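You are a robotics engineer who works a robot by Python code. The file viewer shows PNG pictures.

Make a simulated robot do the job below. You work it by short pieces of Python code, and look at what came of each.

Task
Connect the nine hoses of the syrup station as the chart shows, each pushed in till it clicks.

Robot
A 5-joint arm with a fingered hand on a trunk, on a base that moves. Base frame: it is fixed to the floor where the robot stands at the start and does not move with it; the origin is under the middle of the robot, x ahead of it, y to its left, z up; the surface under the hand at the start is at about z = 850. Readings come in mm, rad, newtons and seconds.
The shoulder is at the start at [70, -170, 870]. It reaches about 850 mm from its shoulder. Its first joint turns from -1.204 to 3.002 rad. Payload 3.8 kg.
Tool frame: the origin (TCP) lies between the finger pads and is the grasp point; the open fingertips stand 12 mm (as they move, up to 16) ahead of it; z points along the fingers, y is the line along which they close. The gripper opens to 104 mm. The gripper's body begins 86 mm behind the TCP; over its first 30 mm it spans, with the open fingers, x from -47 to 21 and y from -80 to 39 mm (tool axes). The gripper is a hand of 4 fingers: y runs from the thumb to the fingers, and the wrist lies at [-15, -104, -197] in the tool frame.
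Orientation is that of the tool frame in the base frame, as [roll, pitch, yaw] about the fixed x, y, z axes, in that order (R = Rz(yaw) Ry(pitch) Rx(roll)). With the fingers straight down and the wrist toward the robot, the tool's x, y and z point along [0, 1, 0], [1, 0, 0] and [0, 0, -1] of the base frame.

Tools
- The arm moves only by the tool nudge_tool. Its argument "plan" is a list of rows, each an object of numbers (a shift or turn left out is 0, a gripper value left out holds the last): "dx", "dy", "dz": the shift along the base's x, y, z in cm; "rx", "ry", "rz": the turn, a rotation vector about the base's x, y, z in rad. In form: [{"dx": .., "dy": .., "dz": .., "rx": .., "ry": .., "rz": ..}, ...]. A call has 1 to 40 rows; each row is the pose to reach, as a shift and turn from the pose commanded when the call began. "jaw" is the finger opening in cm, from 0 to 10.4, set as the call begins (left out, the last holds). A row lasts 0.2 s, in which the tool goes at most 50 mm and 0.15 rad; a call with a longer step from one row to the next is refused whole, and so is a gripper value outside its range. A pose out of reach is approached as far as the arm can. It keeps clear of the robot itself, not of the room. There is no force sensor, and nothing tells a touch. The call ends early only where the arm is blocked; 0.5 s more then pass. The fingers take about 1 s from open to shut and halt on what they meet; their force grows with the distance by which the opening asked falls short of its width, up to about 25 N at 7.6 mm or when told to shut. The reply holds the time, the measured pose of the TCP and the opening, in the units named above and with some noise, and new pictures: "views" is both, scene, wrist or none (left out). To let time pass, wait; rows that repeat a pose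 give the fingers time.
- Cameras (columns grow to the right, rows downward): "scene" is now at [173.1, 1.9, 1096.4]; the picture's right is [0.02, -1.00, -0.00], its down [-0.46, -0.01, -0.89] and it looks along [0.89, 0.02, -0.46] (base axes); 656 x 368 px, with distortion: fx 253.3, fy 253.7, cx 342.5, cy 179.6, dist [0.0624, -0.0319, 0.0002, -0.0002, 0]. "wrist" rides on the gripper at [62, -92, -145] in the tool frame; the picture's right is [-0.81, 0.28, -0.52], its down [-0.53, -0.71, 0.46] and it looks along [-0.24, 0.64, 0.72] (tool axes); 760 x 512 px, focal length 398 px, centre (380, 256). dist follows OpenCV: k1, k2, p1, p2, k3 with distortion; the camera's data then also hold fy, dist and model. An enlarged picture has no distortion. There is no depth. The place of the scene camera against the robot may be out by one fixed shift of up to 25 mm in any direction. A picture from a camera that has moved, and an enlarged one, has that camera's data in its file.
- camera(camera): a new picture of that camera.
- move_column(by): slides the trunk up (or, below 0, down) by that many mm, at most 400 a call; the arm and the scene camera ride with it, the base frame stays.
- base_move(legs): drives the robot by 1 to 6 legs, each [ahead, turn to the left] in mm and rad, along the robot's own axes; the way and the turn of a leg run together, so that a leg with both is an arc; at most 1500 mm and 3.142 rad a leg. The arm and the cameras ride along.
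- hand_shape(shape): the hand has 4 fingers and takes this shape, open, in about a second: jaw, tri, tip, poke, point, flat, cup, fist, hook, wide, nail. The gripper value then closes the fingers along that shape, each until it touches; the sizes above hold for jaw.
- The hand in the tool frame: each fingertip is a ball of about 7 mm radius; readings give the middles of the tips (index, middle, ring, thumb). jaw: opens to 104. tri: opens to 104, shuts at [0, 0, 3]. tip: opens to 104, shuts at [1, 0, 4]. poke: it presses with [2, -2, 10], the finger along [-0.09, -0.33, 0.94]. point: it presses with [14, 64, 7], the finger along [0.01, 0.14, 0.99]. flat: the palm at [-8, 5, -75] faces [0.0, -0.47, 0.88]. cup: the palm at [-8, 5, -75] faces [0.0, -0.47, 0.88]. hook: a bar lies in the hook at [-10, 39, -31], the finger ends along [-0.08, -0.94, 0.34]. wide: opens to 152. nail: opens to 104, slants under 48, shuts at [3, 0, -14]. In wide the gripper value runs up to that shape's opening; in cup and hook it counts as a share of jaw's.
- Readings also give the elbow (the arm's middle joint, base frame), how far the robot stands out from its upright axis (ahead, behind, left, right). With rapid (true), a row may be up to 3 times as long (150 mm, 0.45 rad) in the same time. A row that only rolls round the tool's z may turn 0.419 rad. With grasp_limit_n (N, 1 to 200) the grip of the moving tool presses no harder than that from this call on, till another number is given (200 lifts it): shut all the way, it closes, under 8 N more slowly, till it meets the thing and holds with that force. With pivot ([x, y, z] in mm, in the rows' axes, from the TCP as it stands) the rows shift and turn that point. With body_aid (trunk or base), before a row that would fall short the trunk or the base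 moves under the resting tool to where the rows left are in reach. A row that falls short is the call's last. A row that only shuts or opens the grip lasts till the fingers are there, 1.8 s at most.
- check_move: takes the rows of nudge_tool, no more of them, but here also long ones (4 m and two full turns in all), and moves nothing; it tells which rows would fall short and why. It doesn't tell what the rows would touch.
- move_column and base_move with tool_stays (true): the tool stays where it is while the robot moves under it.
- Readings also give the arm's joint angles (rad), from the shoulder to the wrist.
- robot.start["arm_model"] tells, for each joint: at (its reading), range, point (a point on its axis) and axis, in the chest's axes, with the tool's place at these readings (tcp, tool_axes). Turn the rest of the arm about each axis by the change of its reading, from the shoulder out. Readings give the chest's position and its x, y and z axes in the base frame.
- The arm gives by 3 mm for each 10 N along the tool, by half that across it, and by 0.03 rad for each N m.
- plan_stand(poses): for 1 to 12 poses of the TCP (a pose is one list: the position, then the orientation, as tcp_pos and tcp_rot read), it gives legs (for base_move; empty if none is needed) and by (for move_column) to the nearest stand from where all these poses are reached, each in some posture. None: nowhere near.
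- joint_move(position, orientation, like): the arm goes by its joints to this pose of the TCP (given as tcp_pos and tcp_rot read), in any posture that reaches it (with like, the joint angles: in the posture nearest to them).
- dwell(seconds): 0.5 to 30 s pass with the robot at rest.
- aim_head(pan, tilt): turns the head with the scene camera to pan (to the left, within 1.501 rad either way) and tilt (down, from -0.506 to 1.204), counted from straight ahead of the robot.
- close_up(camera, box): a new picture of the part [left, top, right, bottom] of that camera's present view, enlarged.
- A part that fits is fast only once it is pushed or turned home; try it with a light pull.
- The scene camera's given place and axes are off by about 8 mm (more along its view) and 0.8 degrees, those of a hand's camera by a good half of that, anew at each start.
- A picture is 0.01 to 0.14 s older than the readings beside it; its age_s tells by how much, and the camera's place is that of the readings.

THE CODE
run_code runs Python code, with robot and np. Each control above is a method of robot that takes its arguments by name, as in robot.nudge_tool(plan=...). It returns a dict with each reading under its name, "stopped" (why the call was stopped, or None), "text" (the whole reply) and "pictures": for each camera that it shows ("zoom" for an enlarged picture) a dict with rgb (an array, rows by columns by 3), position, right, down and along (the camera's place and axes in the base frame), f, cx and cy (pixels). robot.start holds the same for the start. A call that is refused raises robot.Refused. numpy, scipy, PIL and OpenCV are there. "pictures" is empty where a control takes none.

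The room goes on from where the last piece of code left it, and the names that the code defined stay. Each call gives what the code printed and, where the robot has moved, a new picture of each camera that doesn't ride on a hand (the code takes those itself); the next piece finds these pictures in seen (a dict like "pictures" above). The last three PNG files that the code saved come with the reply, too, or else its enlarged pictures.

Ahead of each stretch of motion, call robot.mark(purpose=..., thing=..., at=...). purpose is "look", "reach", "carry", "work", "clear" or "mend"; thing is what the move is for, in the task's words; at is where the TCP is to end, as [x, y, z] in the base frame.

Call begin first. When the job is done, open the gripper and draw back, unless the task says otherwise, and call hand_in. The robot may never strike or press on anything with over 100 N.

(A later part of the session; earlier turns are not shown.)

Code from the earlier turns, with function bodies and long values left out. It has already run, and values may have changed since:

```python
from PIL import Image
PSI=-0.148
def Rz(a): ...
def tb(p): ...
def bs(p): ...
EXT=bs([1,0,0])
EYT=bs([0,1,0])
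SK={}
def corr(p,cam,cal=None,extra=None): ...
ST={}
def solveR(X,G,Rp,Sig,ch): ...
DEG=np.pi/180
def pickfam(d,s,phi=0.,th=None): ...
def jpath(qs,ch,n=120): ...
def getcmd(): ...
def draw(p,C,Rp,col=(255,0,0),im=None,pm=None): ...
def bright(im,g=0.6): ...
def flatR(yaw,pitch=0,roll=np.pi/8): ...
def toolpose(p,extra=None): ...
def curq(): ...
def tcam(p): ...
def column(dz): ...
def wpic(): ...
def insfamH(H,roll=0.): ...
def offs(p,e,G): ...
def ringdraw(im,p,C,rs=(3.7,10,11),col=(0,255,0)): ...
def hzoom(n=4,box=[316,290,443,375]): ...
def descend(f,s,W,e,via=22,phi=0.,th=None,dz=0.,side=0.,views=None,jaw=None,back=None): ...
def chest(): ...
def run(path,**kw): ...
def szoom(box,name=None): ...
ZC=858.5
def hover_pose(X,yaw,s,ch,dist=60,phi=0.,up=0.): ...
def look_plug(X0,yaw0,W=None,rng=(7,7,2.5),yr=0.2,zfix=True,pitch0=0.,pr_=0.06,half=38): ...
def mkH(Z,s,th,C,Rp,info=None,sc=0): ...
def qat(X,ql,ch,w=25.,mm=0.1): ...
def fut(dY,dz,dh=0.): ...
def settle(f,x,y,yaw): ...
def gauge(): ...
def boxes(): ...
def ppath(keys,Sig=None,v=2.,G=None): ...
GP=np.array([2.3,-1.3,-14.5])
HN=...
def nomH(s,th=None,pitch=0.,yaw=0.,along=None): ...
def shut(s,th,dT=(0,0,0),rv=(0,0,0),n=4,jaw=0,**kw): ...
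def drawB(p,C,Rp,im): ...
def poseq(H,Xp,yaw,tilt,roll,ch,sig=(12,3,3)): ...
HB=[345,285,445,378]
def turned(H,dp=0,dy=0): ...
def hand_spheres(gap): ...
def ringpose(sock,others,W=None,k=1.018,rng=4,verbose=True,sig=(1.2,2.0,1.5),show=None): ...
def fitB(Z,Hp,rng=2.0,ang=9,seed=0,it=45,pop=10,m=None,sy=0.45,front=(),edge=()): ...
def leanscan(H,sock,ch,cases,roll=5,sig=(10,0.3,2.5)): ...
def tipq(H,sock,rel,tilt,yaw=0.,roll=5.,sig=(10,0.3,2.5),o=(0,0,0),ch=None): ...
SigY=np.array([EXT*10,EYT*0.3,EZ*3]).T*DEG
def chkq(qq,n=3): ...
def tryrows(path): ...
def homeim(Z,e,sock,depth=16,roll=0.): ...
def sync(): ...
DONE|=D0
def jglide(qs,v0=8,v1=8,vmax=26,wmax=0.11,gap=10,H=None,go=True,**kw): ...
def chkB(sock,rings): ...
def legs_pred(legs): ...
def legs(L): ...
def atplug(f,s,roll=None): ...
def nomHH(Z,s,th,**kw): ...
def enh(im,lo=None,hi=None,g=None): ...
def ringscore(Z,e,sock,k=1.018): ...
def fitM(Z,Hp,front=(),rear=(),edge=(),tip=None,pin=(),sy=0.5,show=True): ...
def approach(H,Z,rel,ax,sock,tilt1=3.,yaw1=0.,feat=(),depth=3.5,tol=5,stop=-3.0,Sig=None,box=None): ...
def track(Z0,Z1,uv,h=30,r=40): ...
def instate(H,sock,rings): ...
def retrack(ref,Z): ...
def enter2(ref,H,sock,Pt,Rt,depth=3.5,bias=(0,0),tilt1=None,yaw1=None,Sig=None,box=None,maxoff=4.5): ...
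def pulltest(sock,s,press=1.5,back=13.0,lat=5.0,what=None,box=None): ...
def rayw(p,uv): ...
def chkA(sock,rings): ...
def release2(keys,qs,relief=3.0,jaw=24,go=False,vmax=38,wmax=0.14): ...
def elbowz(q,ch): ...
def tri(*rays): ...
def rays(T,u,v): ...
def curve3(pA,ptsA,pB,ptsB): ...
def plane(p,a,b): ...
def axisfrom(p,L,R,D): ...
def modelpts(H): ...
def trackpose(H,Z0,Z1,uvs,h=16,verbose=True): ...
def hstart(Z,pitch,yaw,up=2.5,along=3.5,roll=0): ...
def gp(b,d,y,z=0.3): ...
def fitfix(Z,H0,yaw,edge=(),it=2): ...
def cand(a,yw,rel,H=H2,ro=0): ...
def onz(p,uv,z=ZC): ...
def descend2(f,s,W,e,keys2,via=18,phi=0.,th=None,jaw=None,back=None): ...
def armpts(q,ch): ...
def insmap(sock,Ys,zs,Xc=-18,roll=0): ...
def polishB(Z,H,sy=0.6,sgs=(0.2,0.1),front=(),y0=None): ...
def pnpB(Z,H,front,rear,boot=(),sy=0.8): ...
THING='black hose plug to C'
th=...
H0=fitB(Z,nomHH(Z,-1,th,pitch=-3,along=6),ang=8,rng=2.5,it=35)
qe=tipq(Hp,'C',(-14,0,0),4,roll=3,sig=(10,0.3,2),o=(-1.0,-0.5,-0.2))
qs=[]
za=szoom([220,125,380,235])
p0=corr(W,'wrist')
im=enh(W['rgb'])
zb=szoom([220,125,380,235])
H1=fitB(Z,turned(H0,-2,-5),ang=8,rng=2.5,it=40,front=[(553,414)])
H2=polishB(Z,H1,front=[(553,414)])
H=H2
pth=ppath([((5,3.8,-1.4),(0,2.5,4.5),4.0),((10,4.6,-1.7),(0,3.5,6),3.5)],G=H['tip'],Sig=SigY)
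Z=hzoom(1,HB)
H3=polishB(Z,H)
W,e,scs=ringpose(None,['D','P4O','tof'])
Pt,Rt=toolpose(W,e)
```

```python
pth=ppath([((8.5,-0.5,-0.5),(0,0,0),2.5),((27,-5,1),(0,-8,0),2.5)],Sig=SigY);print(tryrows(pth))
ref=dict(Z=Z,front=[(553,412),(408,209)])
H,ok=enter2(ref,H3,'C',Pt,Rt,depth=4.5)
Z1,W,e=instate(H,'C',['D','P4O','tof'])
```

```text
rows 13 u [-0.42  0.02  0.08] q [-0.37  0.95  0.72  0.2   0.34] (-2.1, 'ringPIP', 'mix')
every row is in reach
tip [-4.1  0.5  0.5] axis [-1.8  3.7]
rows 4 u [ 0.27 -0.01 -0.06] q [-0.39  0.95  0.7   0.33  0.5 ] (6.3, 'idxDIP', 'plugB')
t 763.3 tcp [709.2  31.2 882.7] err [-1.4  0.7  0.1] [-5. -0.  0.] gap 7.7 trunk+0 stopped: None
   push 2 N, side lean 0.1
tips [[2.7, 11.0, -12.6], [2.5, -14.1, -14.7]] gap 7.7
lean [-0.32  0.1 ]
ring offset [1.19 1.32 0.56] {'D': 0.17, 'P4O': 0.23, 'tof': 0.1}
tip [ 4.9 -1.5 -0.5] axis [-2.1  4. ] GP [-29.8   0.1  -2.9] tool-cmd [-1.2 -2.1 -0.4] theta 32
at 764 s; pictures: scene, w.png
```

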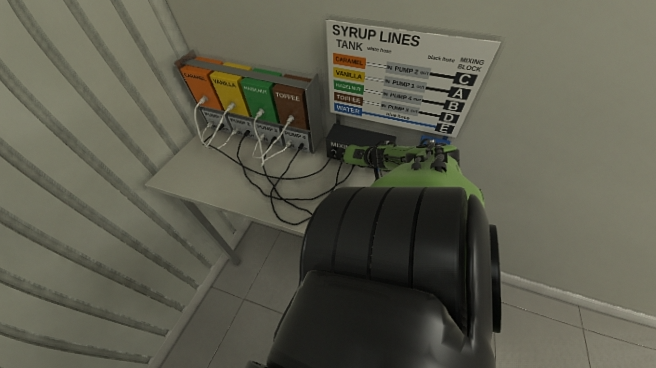

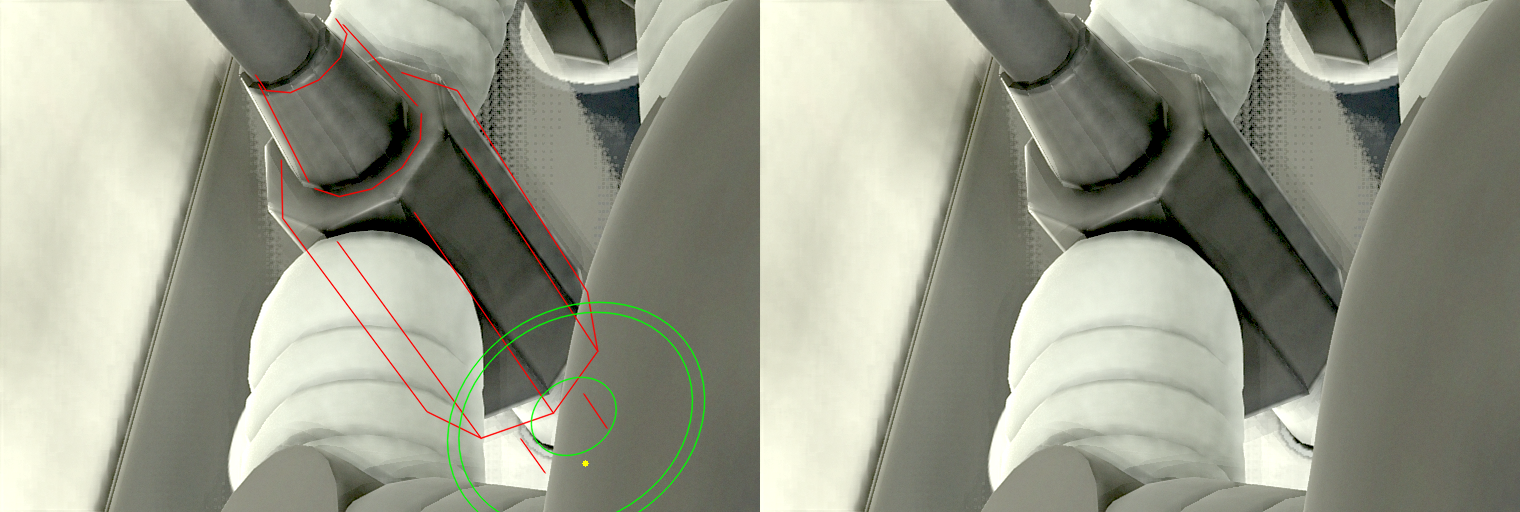

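```python
run(ppath([((2.5,-0.3,1.3),(0,-1.5,0),2.5),((8,-1.2,1.7),(0,-4.5,0),2.5),((18.5,-4.2,1.7),(0,-8.5,0),2.5)],Sig=SigY));gauge();chkB('C',['D','P4O','tof'])
```

```text
rows 10 u [-0.73  0.03  0.14] q [-0.37  0.95  0.73  0.19  0.33] (-1.8, 'ringPIP', 'mix')
t 765.9 tcp [720.9  28.7 884.6] err [-9.7  3.6 -1. ] [14. 10. 15.] gap 7.8 trunk+0 stopped: None
   push 24 N, side lean -0.1
tips [[3.8, 10.2, -13.0], [6.2, -14.7, -15.4]] gap 7.8
ring offset [-0.17  0.23  0.12] {'D': 0.21, 'P4O': 0.23, 'tof': 0.1}
GP [-19.6   1.6  -1.3] tool-cmd [-9.6  3.9 -0.5]
at 766 s; pictures: scene, w.png
```

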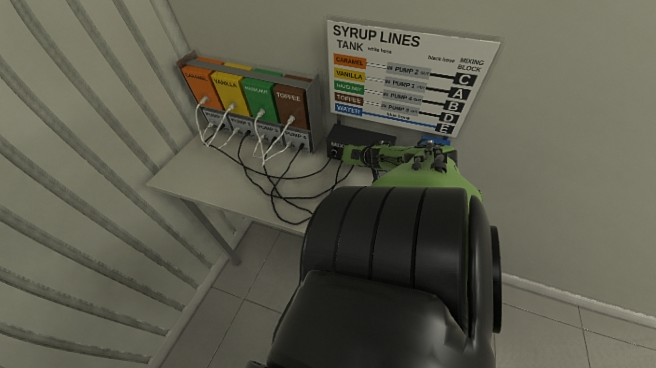

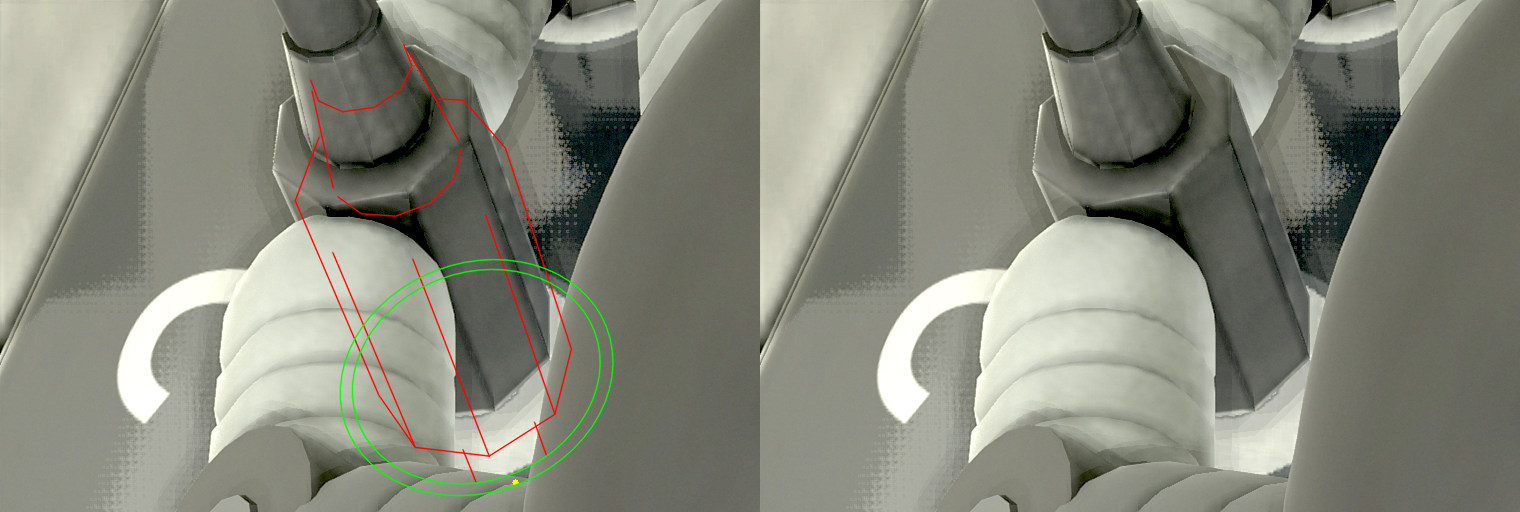

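```python
Z=hzoom(1,HB);W,e,scs=ringpose(None,['D','P4O','tof']);Pt,Rt=toolpose(W,e)
Hs=mkH(Z,-1,th,Rt.T@(SK['C']+EXT*(11-29)+EYT*0.8-Pt),Rt.T@flatR(-2*DEG,0,0));
Hs=turned(H3,10,-3)
Hn=fitB(Z,Hs,ang=7,rng=3,it=40,front=[(495,408),(550,358)],sy=1.0)
print('tip',tb(Pt+Rt@Hn['tip']-SK['C']).round(1),(np.arcsin(tb(Rt@Hn['e'])[1:])/DEG).round(1),'C',tb(Pt+Rt@Hn['C']-SK['C']).round(1))
Image.fromarray(np.hstack([Hn['im'],homeim(Z,e,'C',depth=11,roll=0.15)])).save('w.png')
```

```text
ring offset [-0.18  0.22  0.13] {'D': 0.21, 'P4O': 0.22, 'tof': 0.1}
others [(16.5, [-23.0, -4.6, 5.2]), (16.3, [-22.7, -4.8, 5.0]), (16.3, [-23.2, -4.4, 5.6]), (12.9, [-23.5, -2.0, 7.2])]
in hand: along,side,up [ 3.22 -0.41 -0.16] pitch,yaw,roll [-0.9 -5.7  8.4] merit 16.5 tip [-23.   -4.6   5.2]
tips rel. plug (along, side, up): index [-4.6 11.5 -1.9] thumb [ -5.5 -13.6  -1.5]
tip [12.6  0.2 -0. ] [-2.3  2.6] C [-16.3   1.4  -1.4]
at 766 s; pictures: w.png
```

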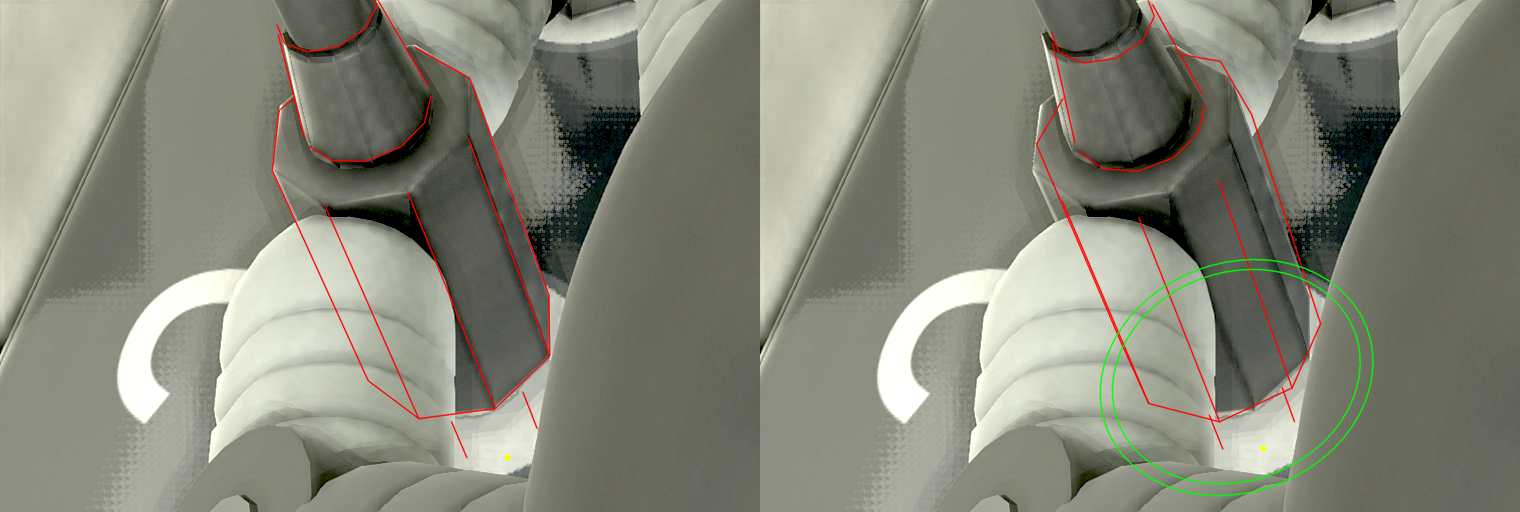

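```python
run(ppath([((0,-2.0,1.4),(0,0,0),2.4),((1.5,-2.8,1.7),(0,0,0),2.0)],Sig=SigY));gauge();chkB('C',['D','P4O','tof'])
```

```text
rows 3 u [-0.02  0.    0.  ] q [-0.38  0.96  0.73  0.19  0.34] (-3.3, 'ringPIP', 'mix')
t 766.9 tcp [725.2  29.  885.7] err [-6.9  6.7 -1.6] [10.  8. 12.] gap 7.3 trunk+0 stopped: None
   push 16 N, side lean 1.1
tips [[4.1, 11.2, -13.3], [5.5, -13.3, -15.1]] gap 7.3
ring offset [ 1.06  0.12 -0.25] {'D': 0.23, 'P4O': 0.23, 'tof': 0.09}
GP [-16.8   0.2  -0.1] tool-cmd [-8.3  5.3 -1. ]
at 767 s; pictures: scene, w.png
```

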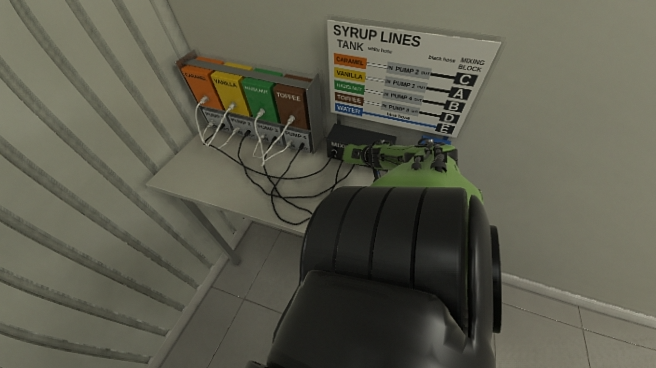

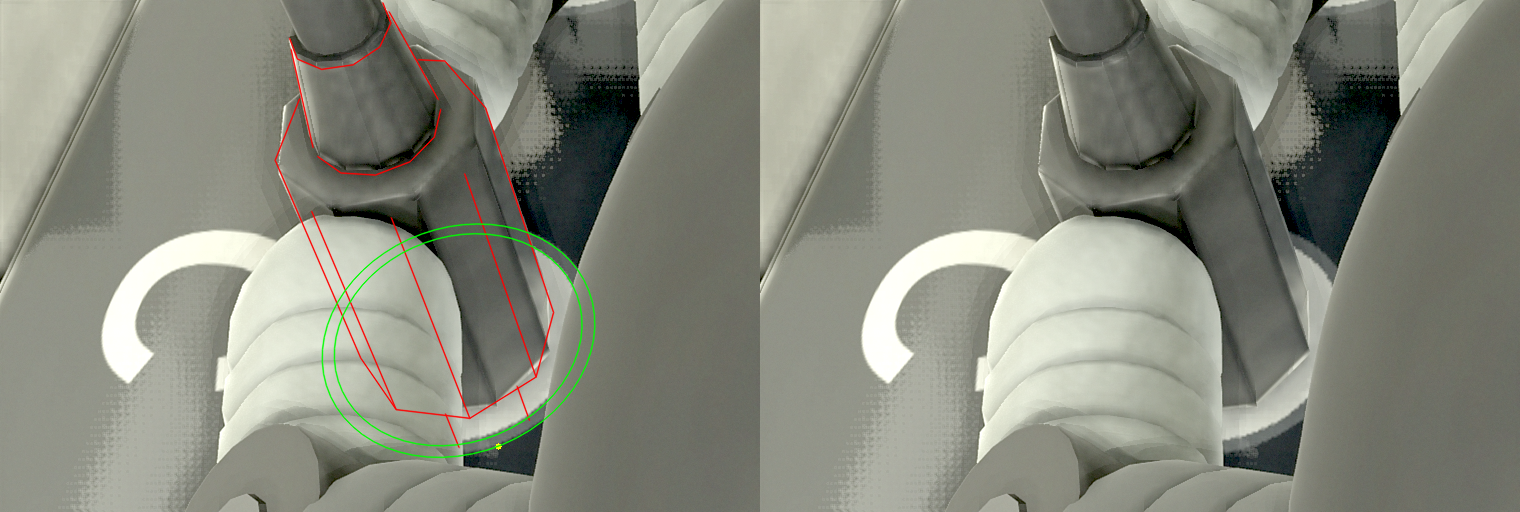

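```python
pulltest('C',-1,press=1.5,back=14.0,lat=7.0)
```

```text
rows 1 u [ 0.07 -0.   -0.01] q [-0.36  0.95  0.69  0.22  0.33] (-4.8, 'ringPIP', 'mix')
t 767.3 tcp [725.4  29.2 885.6] err [-8.2  6.8 -1.7] [ 7.  6. 13.] gap 7.4 trunk+0 stopped: None
   push 24 N, side lean 0.4
rows 5 u [-0.27  0.01  0.03] q [-0.43  0.97  0.84  0.09  0.36] (-2.0, 'ringPIP', 'mix')
t 768.5 tcp [722.2  28.5 887.6] err [ 2.7 -0.5  0.4] [ 4.  5. -1.] gap 6.0 trunk+0 stopped: None
   push -12 N, side lean 0.1
tips [[3.4, 11.4, -12.3], [2.4, -14.1, -13.7]] gap 6.0
at 769 s; pictures: scene, z.png
```

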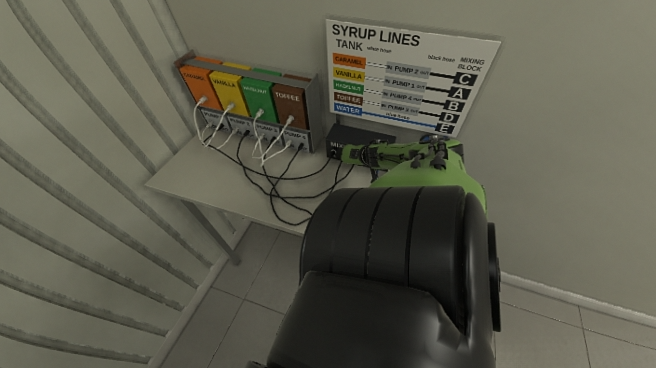

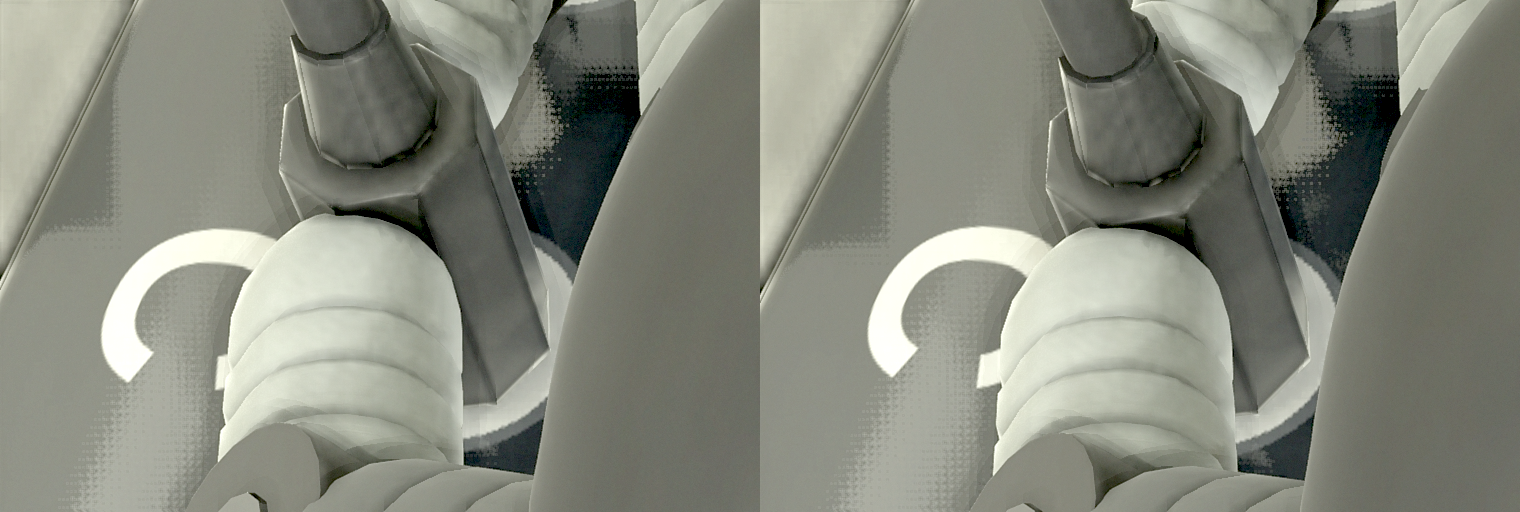

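```python
DONE.add('C');ch=chest()
Hf=nomH(-1,37*DEG,pitch=3,along=5)
def clr_all(P,R,gap=9,names=('plugC','bootC','plugE','bootE','table')):
    H=hand_spheres(gap);Cc=(P+H[:,:3]@R.T)@Rz(PSI);out=[];B=boxes()
    for k in names:
        lo,hi=B[k];dd=np.maximum(np.array(lo)-Cc,Cc-np.array(hi));ds=np.linalg.norm(np.maximum(dd,0),axis=1)+np.minimum(dd.max(1),0)-H[:,3];i=np.argmin(ds);out.append('%s %s %.1f'%(k,HN[i],ds[i]))
    return ' | '.join(out)
for ro in (0,-6,-10,-14,-18,-22):
    R,_=insfamH(Hf,ro*DEG);P=SK['D']+EXT*16-R@Hf['tip'];print(ro,clr_all(P,R));print('     open',clr_all(P,R,20))
insmap('D',(-245,-215,-190,-165),range(1340,1441,15),roll=-12)
```

```text
0 plugC idxDIP 6.8 | bootC idxDIP 11.1 | plugE thIP -7.4 | bootE thIP -2.1 | table thDist 41.9
     open plugC idxDIP 1.3 | bootC idxDIP 6.0 | plugE thIP -8.3 | bootE thIP -4.4 | table thDist 41.9
-6 plugC idxDIP 6.2 | bootC idxPIP 7.2 | plugE thIP -3.7 | bootE thIP 1.4 | table idxDIP 41.6
     open plugC idxDIP 0.7 | bootC idxDIP 5.1 | plugE thIP -3.9 | bootE thIP -0.1 | table idxDIP 41.0
-10 plugC idxDIP 6.0 | bootC idxPIP 4.2 | plugE thIP -1.0 | bootE thIP 3.9 | table idxDIP 39.8
     open plugC idxDIP 0.6 | bootC idxPIP 3.9 | plugE thIP -1.1 | bootE thIP 2.8 | table idxDIP 38.9
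-14 plugC idxPIP 4.9 | bootC idxPIP 1.2 | plugE thIP 1.6 | bootE thIP 6.5 | table idxDIP 38.1
     open plugC idxDIP 0.5 | bootC idxPIP 0.7 | plugE thIP 1.6 | bootE thIP 5.7 | table idxDIP 36.8
-18 plugC idxPIP 3.7 | bootC idxPIP -1.9 | plugE thIP 4.2 | bootE thIP 9.2 | table idxDIP 36.3
     open plugC midPIP -1.4 | bootC idxPIP -2.5 | plugE thIP 4.4 | bootE thIP 8.6 | table idxDIP 34.7
-22 plugC midPIP 2.3 | bootC idxPIP -5.0 | plugE thIP 6.9 | bootE thIP 11.8 | table idxDIP 34.6
     open plugC midPIP -3.8 | bootC idxPIP -5.7 | plugE thIP 7.1 | bootE thIP 11.5 | table idxDIP 32.5
           -245      -215      -190      -165
 1340         .         .         .         .
 1355         .         .         .         .
 1370 -10/-11   -16/-16           .         .
 1385  -7/ -9   -12/-13   -16/-17           .
 1400  -4/ -7    -9/-11   -13/-15   -16/-18  
 1415  -2/ -5    -6/ -9   -10/-13   -13/-16  
 1430   0/ -3    -4/ -7    -8/-11   -11/-14
at 769 s; pictures: none, as the robot has not moved
```

```python
q0=curq();hv,fin=hover_pose((480,-235),-88*DEG,-1,ch,dist=0,up=55,phi=2.3*DEG);qe=hv['q'];print(q0.round(2),qe.round(2),fin['q'].round(2),fin['u'].round(1))
v0=qat((699,22,922),q0+np.array([-0.19,0.13,0.22,-0.17,0.16]),ch);vm=qat((650,-20,945),np.array([-0.8,1.15,1.45,-0.62,0.8]),ch);v1=qat((565,-120,945),np.array([-0.85,1.0,1.72,-1.25,1.2]),ch)
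pth=release2([np.array([-6,0,10])],[v0,vm,v1,qe],relief=2.7,jaw=21)
```

```text
[-0.42  0.97  0.83  0.09  0.35] [-1.03  0.82  1.89 -1.57  1.85] [-0.86  0.69  1.66 -1.47  1.74] [ 0.1 -0.8 -0.7]
rows 16 min clear (24.9, 'idxDIP', 'plugC') min margin 0.13
   [711.  28. 897.] [-0.4   0.96  0.81  0.1   0.34] theta 41 (-1.4, 'idxDIP', 'plugB')
   [708.  28. 901.] [-0.44  0.98  0.86  0.08  0.37] theta 40 (-1.0, 'idxDIP', 'plugB')
   [703.  25. 916.] [-0.56  1.06  1.   -0.01  0.47] theta 40 (12.2, 'idxDIP', 'plugB')
   [692.  18. 926.] [-0.67  1.12  1.14 -0.16  0.55] theta 40 (24.9, 'idxDIP', 'plugC')
   [682.   8. 932.] [-0.75  1.17  1.25 -0.31  0.62] theta 41 (25.0, 'idxDIP', 'bootC')
   [671.  -3. 937.] [-0.82  1.21  1.36 -0.46  0.68] theta 42 (26.8, 'idxDIP', 'bootC')
   [659. -13. 941.] [-0.86  1.23  1.45 -0.62  0.74] theta 43 (32.4, 'idxDIP', 'bootC')
   [645. -23. 945.] [-0.89  1.23  1.53 -0.77  0.81] theta 42 (42.2, 'idxDIP', 'bootC')
   [630. -39. 947.] [-0.9   1.21  1.6  -0.92  0.88] theta 40 (55.9, 'idxDIP', 'bootC')
   [613. -59. 948.] [-0.91  1.18  1.67 -1.07  0.95] theta 37 (65.9, 'idxDIP', 'bootE')
   [595. -83. 948.] [-0.92  1.14  1.73 -1.21  1.03] theta 34 (70.2, 'idxDIP', 'bootE')
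   [ 576. -106.  947.] [-0.92  1.09  1.78 -1.33  1.12] theta 29 (82.6, 'idxDIP', 'bootE')
   [ 559. -128.  942.] [-0.94  1.04  1.81 -1.4   1.22] theta 25 (85.3, 'idxDIP', 'table')
   [ 542. -149.  937.] [-0.95  1.    1.84 -1.46  1.34] theta 21 (81.8, 'idxDIP', 'table')
   [ 527. -168.  932.] [-0.97  0.96  1.86 -1.5   1.45] theta 17 (78.4, 'idxDIP', 'table')
   [ 512. -188.  927.] [-0.99  0.92  1.87 -1.54  1.57] theta 13 (73.0, 'thDist', 'table')
   [ 497. -206.  921.] [-1.    0.87  1.88 -1.56  1.69] theta 10 (66.4, 'thDist', 'table')
   [ 484. -224.  915.] [-1.02  0.83  1.89 -1.57  1.81] theta 8 (59.6, 'thDist', 'table')
   [ 480. -229.  914.] [-1.03  0.82  1.89 -1.57  1.85] theta 7 (57.5, 'thDist', 'table')
every row is in reach
at 769 s; pictures: scene
```

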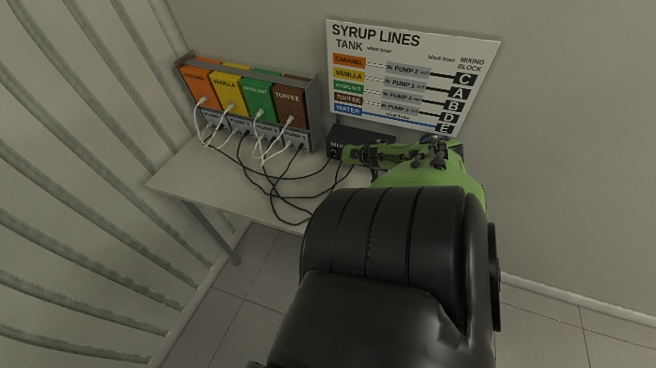

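```python
robot.mark(purpose='clear',thing='black hose plug in C',at=[float(v) for v in pth[-1]['P']])
run(pth,jaw=19.5);THING='black hose plug to D'
W=wpic();p0=corr(W,'wrist');im=enh(W['rgb']);draw(p0,bs([480,-235,ZC]),flatR(-88*DEG),im=im);Image.fromarray(im).save('w.png')
```

```text
t 773.0 tcp [ 483.4 -239.3  902.2] err [ 0.3 -0.4 -0.9] [ 3. -4. -0.] gap 20.2 trunk+0 stopped: None
   push -1 N, side lean 0.2
at 773 s; pictures: scene, w.png
```

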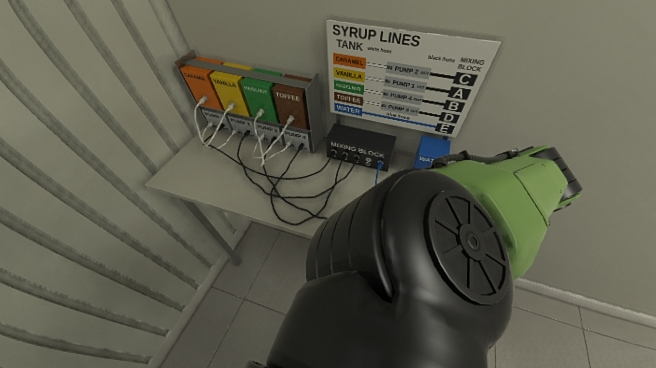

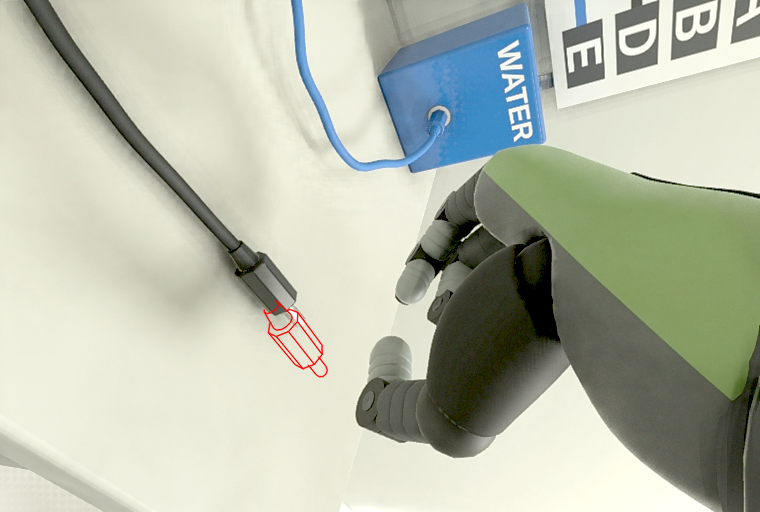

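```python
X0=onz(p0,(267,285));print(X0)
f=look_plug(X0[:2],-86*DEG,W=W,half=40)
C=tb(f['C']);print(C.round(1),f['yaw']/DEG,f['e'].round(1),tb(offs(f['W'],f['e'],GP)[0]).round(1))
Image.fromarray(f['im']).save('w.png')
for dz in (0,-20,-30,-45):
  for th_ in (35,37):
    c2=fut(0,dz);fam=pickfam(bs([np.cos(f['yaw']),np.sin(f['yaw']),0]),-1,2.3*DEG,th_*DEG);q=solveR(bs([C[0],C[1]+7,ZC]),GP,*fam,c2);print(dz,th_,'pick',(q['u']*[3,1,1.5]).round(1),q['q'].round(2))
```

```text
[ 484.758 -203.822  858.5  ]
W186 
W186 rings 0 extra [ 0.1 -1.2 -0.2 -0.5 -0.2 -0.7] cost 0.0
plug at [ 483.8 -202.7  859. ] yaw -84.5 pitch 0.5 roll 26.3 score 1.48
[ 483.8 -202.7  859. ] -84.50874210252734 [ 0.1 -1.2 -0.2 -0.5 -0.2 -0.7] [ 0.6 -0.3  0.3]
0 35 pick [ 1.6 -1.4 -1.9] [-0.81  0.71  1.67 -1.47  1.68]
0 37 pick [ 2.2 -1.5 -2. ] [-0.79  0.7   1.66 -1.5   1.66]
-20 35 pick [ 0.3 -0.3 -0.4] [-0.85  0.74  1.75 -1.53  1.7 ]
-20 37 pick [ 0.6 -0.4 -0.5] [-0.83  0.73  1.74 -1.56  1.67]
-30 35 pick [-0.4  0.3  0.4] [-0.87  0.76  1.79 -1.56  1.71]
-30 37 pick [-0.3  0.2  0.2] [-0.85  0.75  1.77 -1.59  1.67]
-45 35 pick [-1.5  1.2  1.6] [-0.9   0.79  1.84 -1.61  1.72]
-45 37 pick [-1.8  1.   1.3] [-0.87  0.78  1.82 -1.64  1.67]
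at 773 s; pictures: w.png
```

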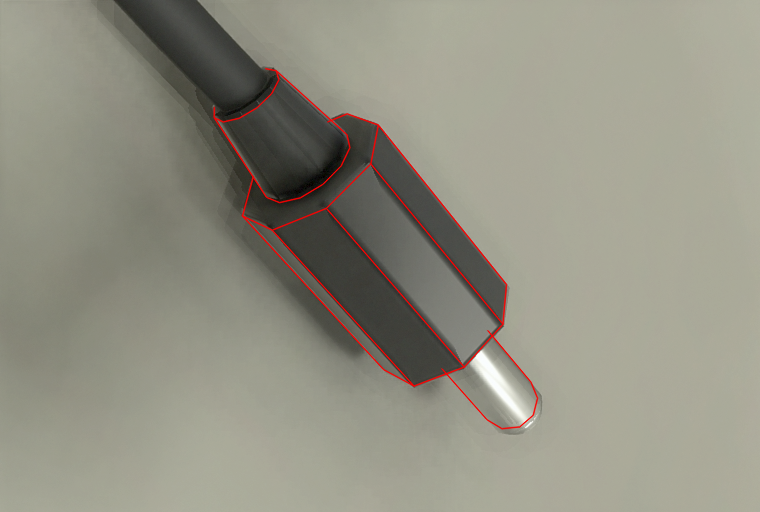

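```python
dz=1382-ST['CP'][2];c2=fut(0,dz)
hv,fin=hover_pose(C,f['yaw'],-1,c2,dist=0,up=30,phi=2.3*DEG)
robot.mark(purpose='reach',thing=THING,at=[float(v) for v in fin['P']])
jglide([hv['q']],v0=14,v1=14,vmax=24,gap=24,jaw=24.5);column(dz);sync()
f1=look_plug(C[:2],f['yaw'],half=38);print(tb(offs(f1['W'],f1['e'],GP)[0]).round(1))
Image.fromarray(f1['im']).save('z.png')
```

```text
rows 4 min clear (59.9, 'thDist', 'table') min margin 0.13
t 774.3 tcp [ 485.9 -206.9  924.5] err [-1.4  0.4  1.3] [ 6. -1. -4.] gap 24.1 trunk+0 stopped: None
   push 1 N, side lean -0.1
t 775.4 chest z 1384.6 tcp [ 486.9 -205.2  881.2] tcp-cmd (array([ 0.1,  1.7, -0.8]), array([ 4., -1., -2.])) None
cmd drift [-0.2  0.1 -1.7]
W187 
W187 rings 0 extra [ 0.8 -0.7 -0.  -0.5 -0.2  0. ] cost 0.0
plug at [ 483.6 -200.3  860.2] yaw -85.4 pitch 2.0 roll 26.9 score 1.52
[0.6 1.3 1.1]
at 775 s; pictures: scene, z.png
```

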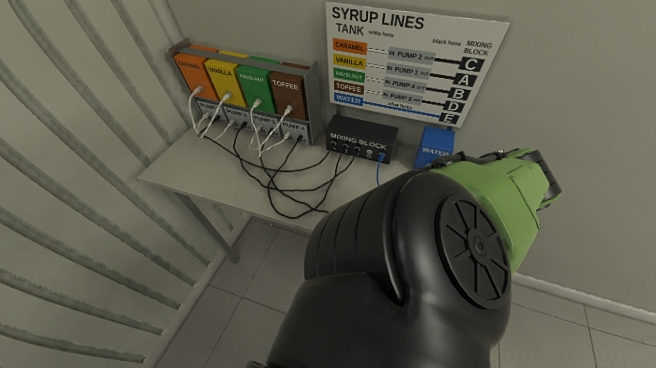

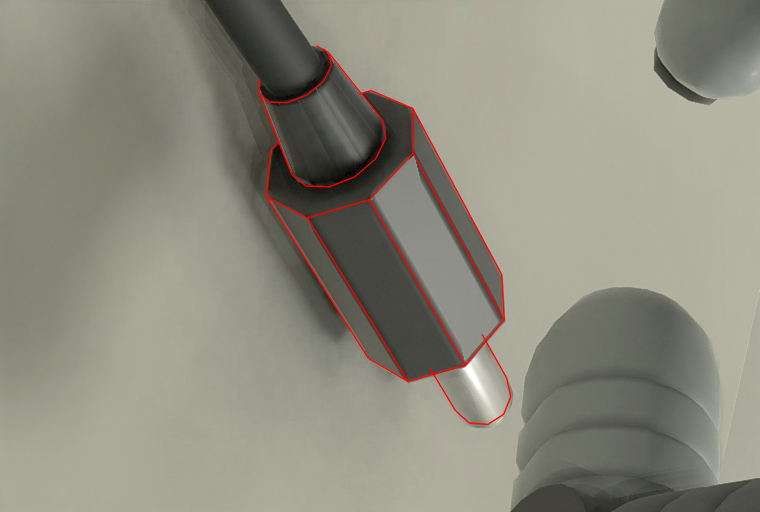

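```python
settle(f1,483.7,-200.8,-85*DEG)
th,r=descend(f1,-1,f1['W'],f1['e'],via=14,phi=2.0*DEG,th=35.5*DEG,dz=1.3,back=6.8)
W,e=atplug(f1,-1)
```

```text
theta 37.0 dev [-1.6  1.2  1.5] off [0.6 1.3 1.1] q [-0.88  0.78  1.82 -1.61  1.7 ]
rows 4 min clear (3.0, 'thDist', 'table') min margin 0.24
t 776.5 tcp [ 485.4 -204.7  848.9] err [-0.2  0.9  0.3] [-3. -3. -0.] gap 24.2 trunk+0 stopped: None
   push 2 N, side lean -0.3
W188 
W188 rings 0 extra [ 0.3 -1.   0.2  0.1  0.5 -0.2] cost 0.0
tips rel plug (along,left,z): [[-6.5, 19.7, 1.7], [-4.4, -19.8, 0.1]]
tips [[2.9, 19.4, -14.2], [1.7, -20.2, -14.1]] gap 24.2
at 776 s; pictures: scene, w.png
```

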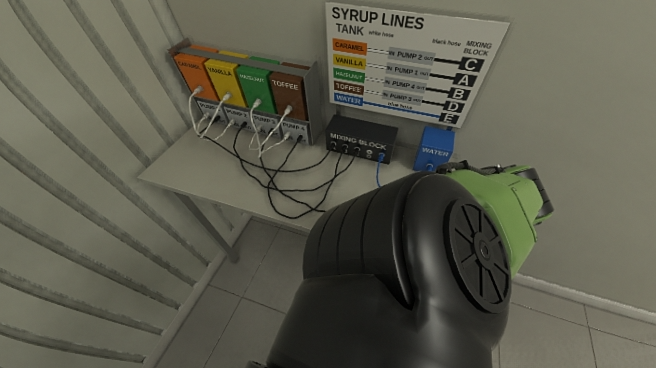

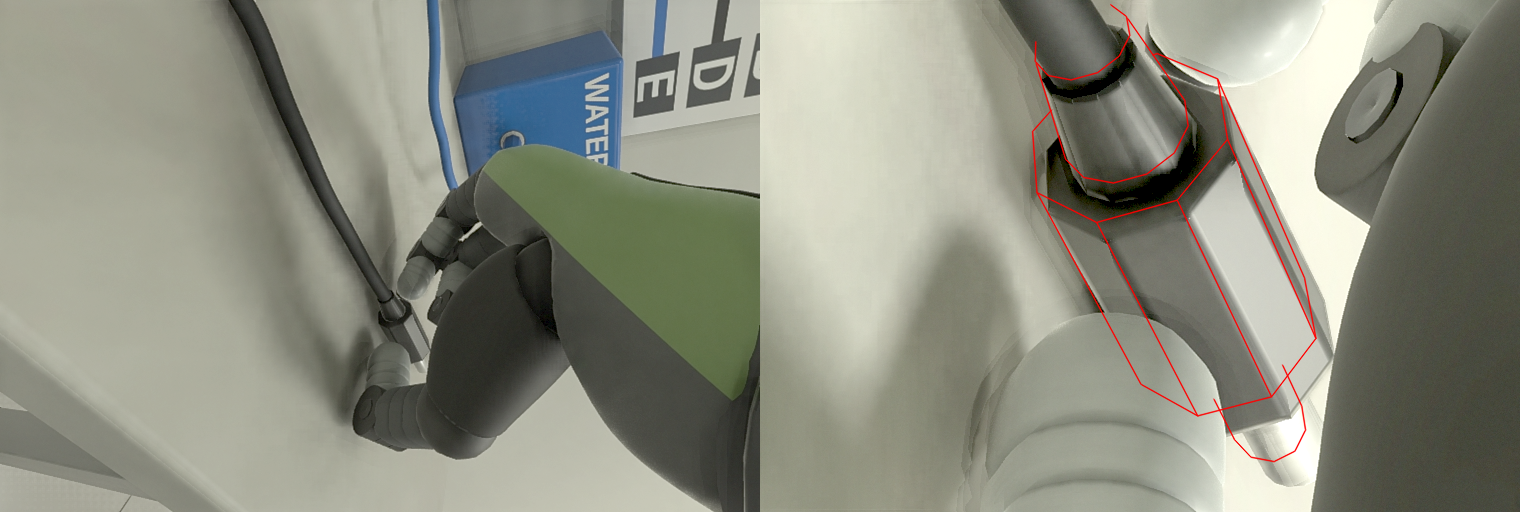

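```python
Z=shut(-1,th,dT=(0,0,-0.2))
H0=fitB(Z,nomHH(Z,-1,th,pitch=-2,along=7),ang=8,rng=2.5,it=35)
Image.fromarray(np.hstack([H0['im'],enh(Z['rgb'])])).save('w.png')
ch=chest()
for th_f in (37,40,43):
    Hf=turned(H0,th_f-th/DEG-H0['x'][3]/15/DEG*0-(H0['x'][3]/15/DEG),0)
    q=tipq(Hf,'D',(16,0,0),0,roll=-14,sig=(10,0.3,1.5));print('   ',clr_all(q['P'],q['R']))
```

```text
u [ 0.1 -0.  -0. ]
t 777.7 tcp [ 485.6 -205.1  848.9] err [-0.   0.5  0.5] [-5. -3. -2.] gap 10.9 trunk+0 stopped: None
   push 2 N, side lean -0.2
tips [[5.9, 11.4, -14.5], [2.5, -13.1, -16.3]] gap 10.9
others [(15.3, [-29.2, -1.5, 1.3]), (15.3, [-29.3, -1.4, 1.4]), (15.1, [-29.6, -1.2, 1.7]), (5.7, [-27.5, -1.5, 6.5])]
in hand: along,side,up [ 5.97 -0.17  2.32] pitch,yaw,roll [-8.1 -0.  -0.4] merit 15.3 tip [-29.2  -1.5   1.3]
tips rel. plug (along, side, up): index [-9.4 12.9 -3.2] thumb [ -7.3 -11.6   0. ]
tip (16, 0, 0) roll -12 tilt 0.0 yaw 0.0 theta 37 [-0.82  1.21  1.1  -0.07  0.74] m 0.33 (-0.5, 'thIP', 'plugE')
    plugC idxPIP 5.4 | bootC idxPIP 2.1 | plugE thIP -0.5 | bootE thIP 4.4 | table idxDIP 37.7
tip (16, 0, 0) roll -14 tilt -0.0 yaw -0.0 theta 40 [-0.82  1.21  1.14 -0.15  0.68] m 0.33 (-0.6, 'idxPIP', 'bootC')
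    plugC midPIP 5.3 | bootC idxPIP -0.6 | plugE thIP 0.6 | bootE thIP 5.4 | table idxDIP 36.4
tip (16, 0, 0) roll -17 tilt -0.0 yaw -0.0 theta 43 [-0.81  1.2   1.16 -0.22  0.61] m 0.35 (-3.4, 'idxPIP', 'bootC')
    plugC midPIP 4.2 | bootC idxPIP -3.4 | plugE thIP 1.6 | bootE thIP 6.4 | table idxDIP 35.2
at 778 s; pictures: scene, w.png
```

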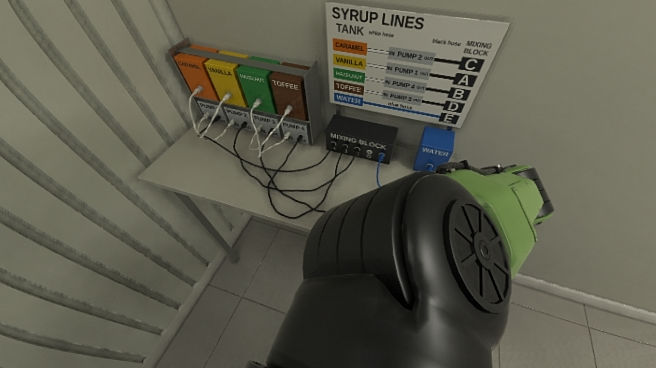

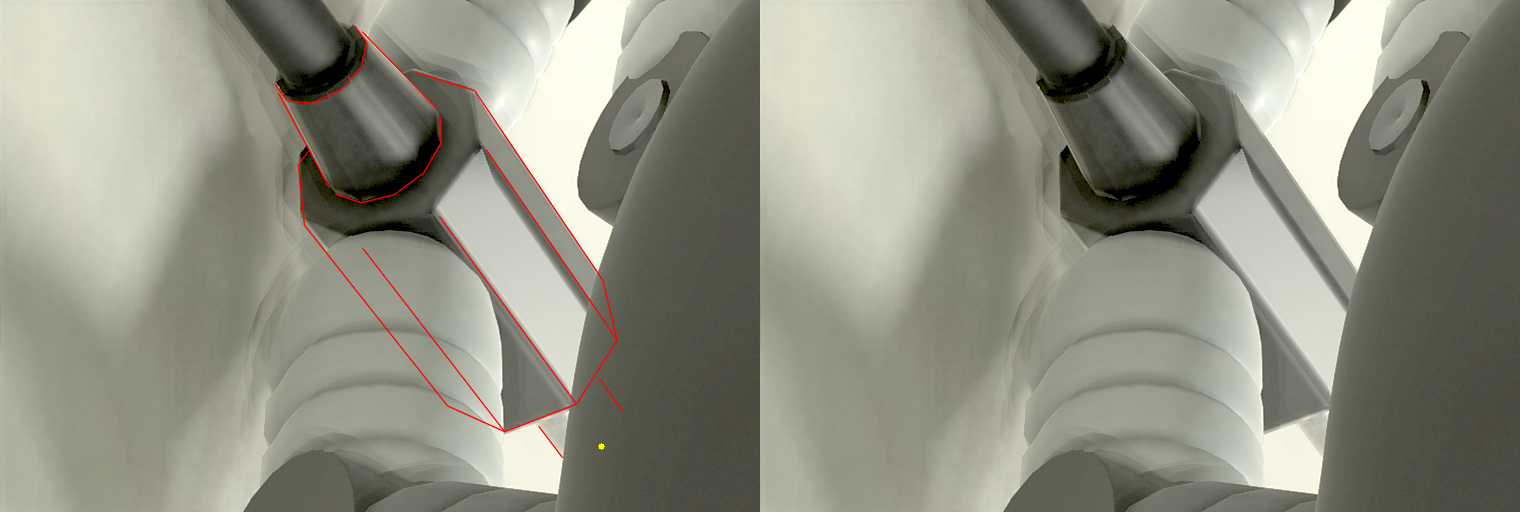

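```python
Hp=turned(H0,-2,0)
qe=tipq(Hp,'D',(-14,0,1),6,roll=-11,sig=(10,0.3,1.5),o=(-1.0,-0.8,-0.2));print(clr_all(qe['P'],qe['R']));qs=[]
for X_,yw,ro in (((490,-180,890),-76,0),((540,-100,922),-48,-6),((615,-35,918),-18,-12)):
    q=poseq(H0,X_,yw,7,ro,ch,sig=(12,2,6));qs.append(q)
jglide([q['q'] for q in qs]+[qe['q']],go=False,H=H0,v0=10,v1=9,vmax=30,wmax=0.12)
```

```text
tip (-14, 0, 1) roll -13 tilt 6.0 yaw -0.0 theta 33 [-0.92  1.27  1.23 -0.14  0.89] m 0.23 (2.1, 'idxPIP', 'bootC')
plugC midPIP 15.1 | bootC idxPIP 2.1 | plugE thIP 18.4 | bootE thIP 3.9 | table idxDIP 35.1
(490, -180, 890) roll 3 tilt 7 yaw -76 [-1.    0.91  1.95 -1.59  1.74] m 0.15 (34.9, 'thDist', 'table')
(540, -100, 922) none
(615, -35, 918) none
Traceback (most recent call last):
  File "code594", line 5, in <module>
    jglide([q['q'] for q in qs]+[qe['q']],go=False,H=H0,v0=10,v1=9,vmax=30,wmax=0.12)
            ~^^^^^
TypeError: 'NoneType' object is not subscriptable
at 778 s; pictures: none, as the robot has not moved
```

```python
q0=curq();qE=qe['q']
vs=[qat((490,-175,888),np.array([-1.0,0.92,1.95,-1.58,1.72]),ch,mm=0.09),qat((540,-85,915),np.array([-1.03,1.15,1.9,-1.3,1.42]),ch,mm=0.09),qat((615,-30,915),np.array([-1.03,1.28,1.62,-0.75,1.13]),ch,mm=0.09)]
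jglide(vs+[qE],go=False,H=H0,v0=10,v1=9,vmax=30,wmax=0.12)
dense=jpath([q0]+vs+[qE],ch,n=80)
for s_ in dense[50::5]:print(tb(s_['P']+s_['R']@GP).round(0),'roll %.0f'%(np.arcsin(s_['R'][2,1])/DEG),clr_all(s_['P'],s_['R'],names=('bootC','bootE')))
```

```text
rows 17 min clear (2.0, 'idxPIP', 'bootC') min margin 0.09
   [ 483. -193.  864.] [-0.91  0.8   1.85 -1.61  1.71] [ 0.13 -0.98  0.14]
   [ 500. -165.  893.] [-1.    0.95  1.95 -1.55  1.71] [ 0.32 -0.94  0.13]
   [ 525. -125.  907.] [-1.02  1.07  1.94 -1.46  1.58] [ 0.52 -0.84  0.18]
   [539. -90. 914.] [-1.03  1.17  1.93 -1.35  1.43] [ 0.69 -0.69  0.22]
   [559. -58. 917.] [-1.04  1.27  1.88 -1.19  1.3 ] [ 0.83 -0.5   0.25]
   [602. -33. 917.] [-1.06  1.36  1.74 -0.97  1.16] [ 0.91 -0.28  0.29]
   [640. -24. 906.] [-1.05  1.36  1.55 -0.65  1.02] [ 0.97 -0.12  0.23]
   [670. -15. 900.] [-0.98  1.33  1.35 -0.34  0.92] [ 0.99 -0.02  0.14]
   [682. -20. 892.] [-0.92  1.27  1.23 -0.14  0.89] [ 1.   -0.01  0.07]
every row is in reach
[623. -29. 911.] roll -16 bootC idxDIP 45.4 | bootE thDist 54.7
[635. -26. 907.] roll -17 bootC idxDIP 33.9 | bootE thDist 42.2
[647. -22. 904.] roll -18 bootC idxDIP 22.2 | bootE thDist 32.1
[659. -18. 902.] roll -18 bootC idxDIP 11.6 | bootE thIP 24.2
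[669. -15. 900.] roll -17 bootC idxDIP 4.5 | bootE thIP 16.9
[677. -16. 897.] roll -15 bootC idxDIP 4.7 | bootE thIP 10.9
at 778 s; pictures: scene
```

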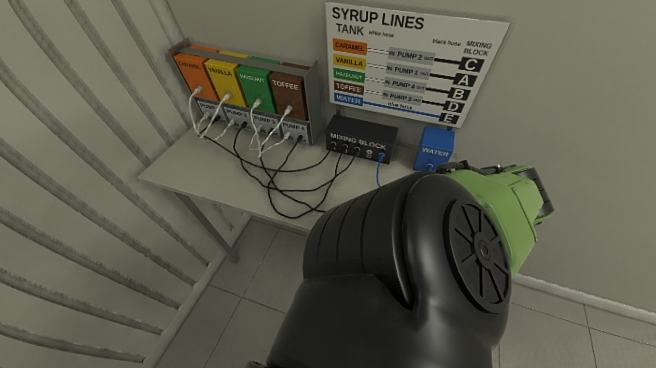

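```python
v4=qat((658,-23,903),np.array([-1.02,1.34,1.43,-0.45,0.98]),ch,mm=0.09)
dense=jpath([q0]+vs+[v4,qE],ch,n=80);print([tb(s_['P']+s_['R']@GP).round(0).tolist() for s_ in dense[55::5]])
robot.mark(purpose='carry',thing=THING,at=[float(v) for v in qe['P']])
jglide(vs+[v4,qE],H=H0,v0=10,v1=8,vmax=30,wmax=0.12);gauge()
Z=hzoom(1,HB);W=wpic();p0=corr(W,'wrist');im=enh(W['rgb'])
for n in ('A','B','C','D','E'):
    if (SK[n]-p0['position'])@p0['along']>20:ringdraw(im,p0,SK[n],rs=(11,))
Image.fromarray(np.hstack([im,drawB(tcam(Z),H0['C'],H0['R'],enh(Z['rgb']))])).save('w.png');Image.fromarray(enh(Z['rgb'])).save('z.png')
```

```text
[[636.0, -27.0, 906.0], [649.0, -24.0, 903.0], [662.0, -22.0, 902.0], [672.0, -21.0, 900.0], [678.0, -20.0, 896.0]]
rows 17 min clear (2.0, 'idxPIP', 'bootC') min margin 0.09
t 781.8 tcp [691.7 -20.9 880.5] err [ 0.2  0.1 -0.6] [2. 4. 5.] gap 7.7 trunk+0 stopped: None
   push 5 N, side lean 0.1
tips [[3.9, 10.6, -13.2], [0.8, -15.0, -14.7]] gap 7.7
at 782 s; pictures: scene, w.png, z.png
```

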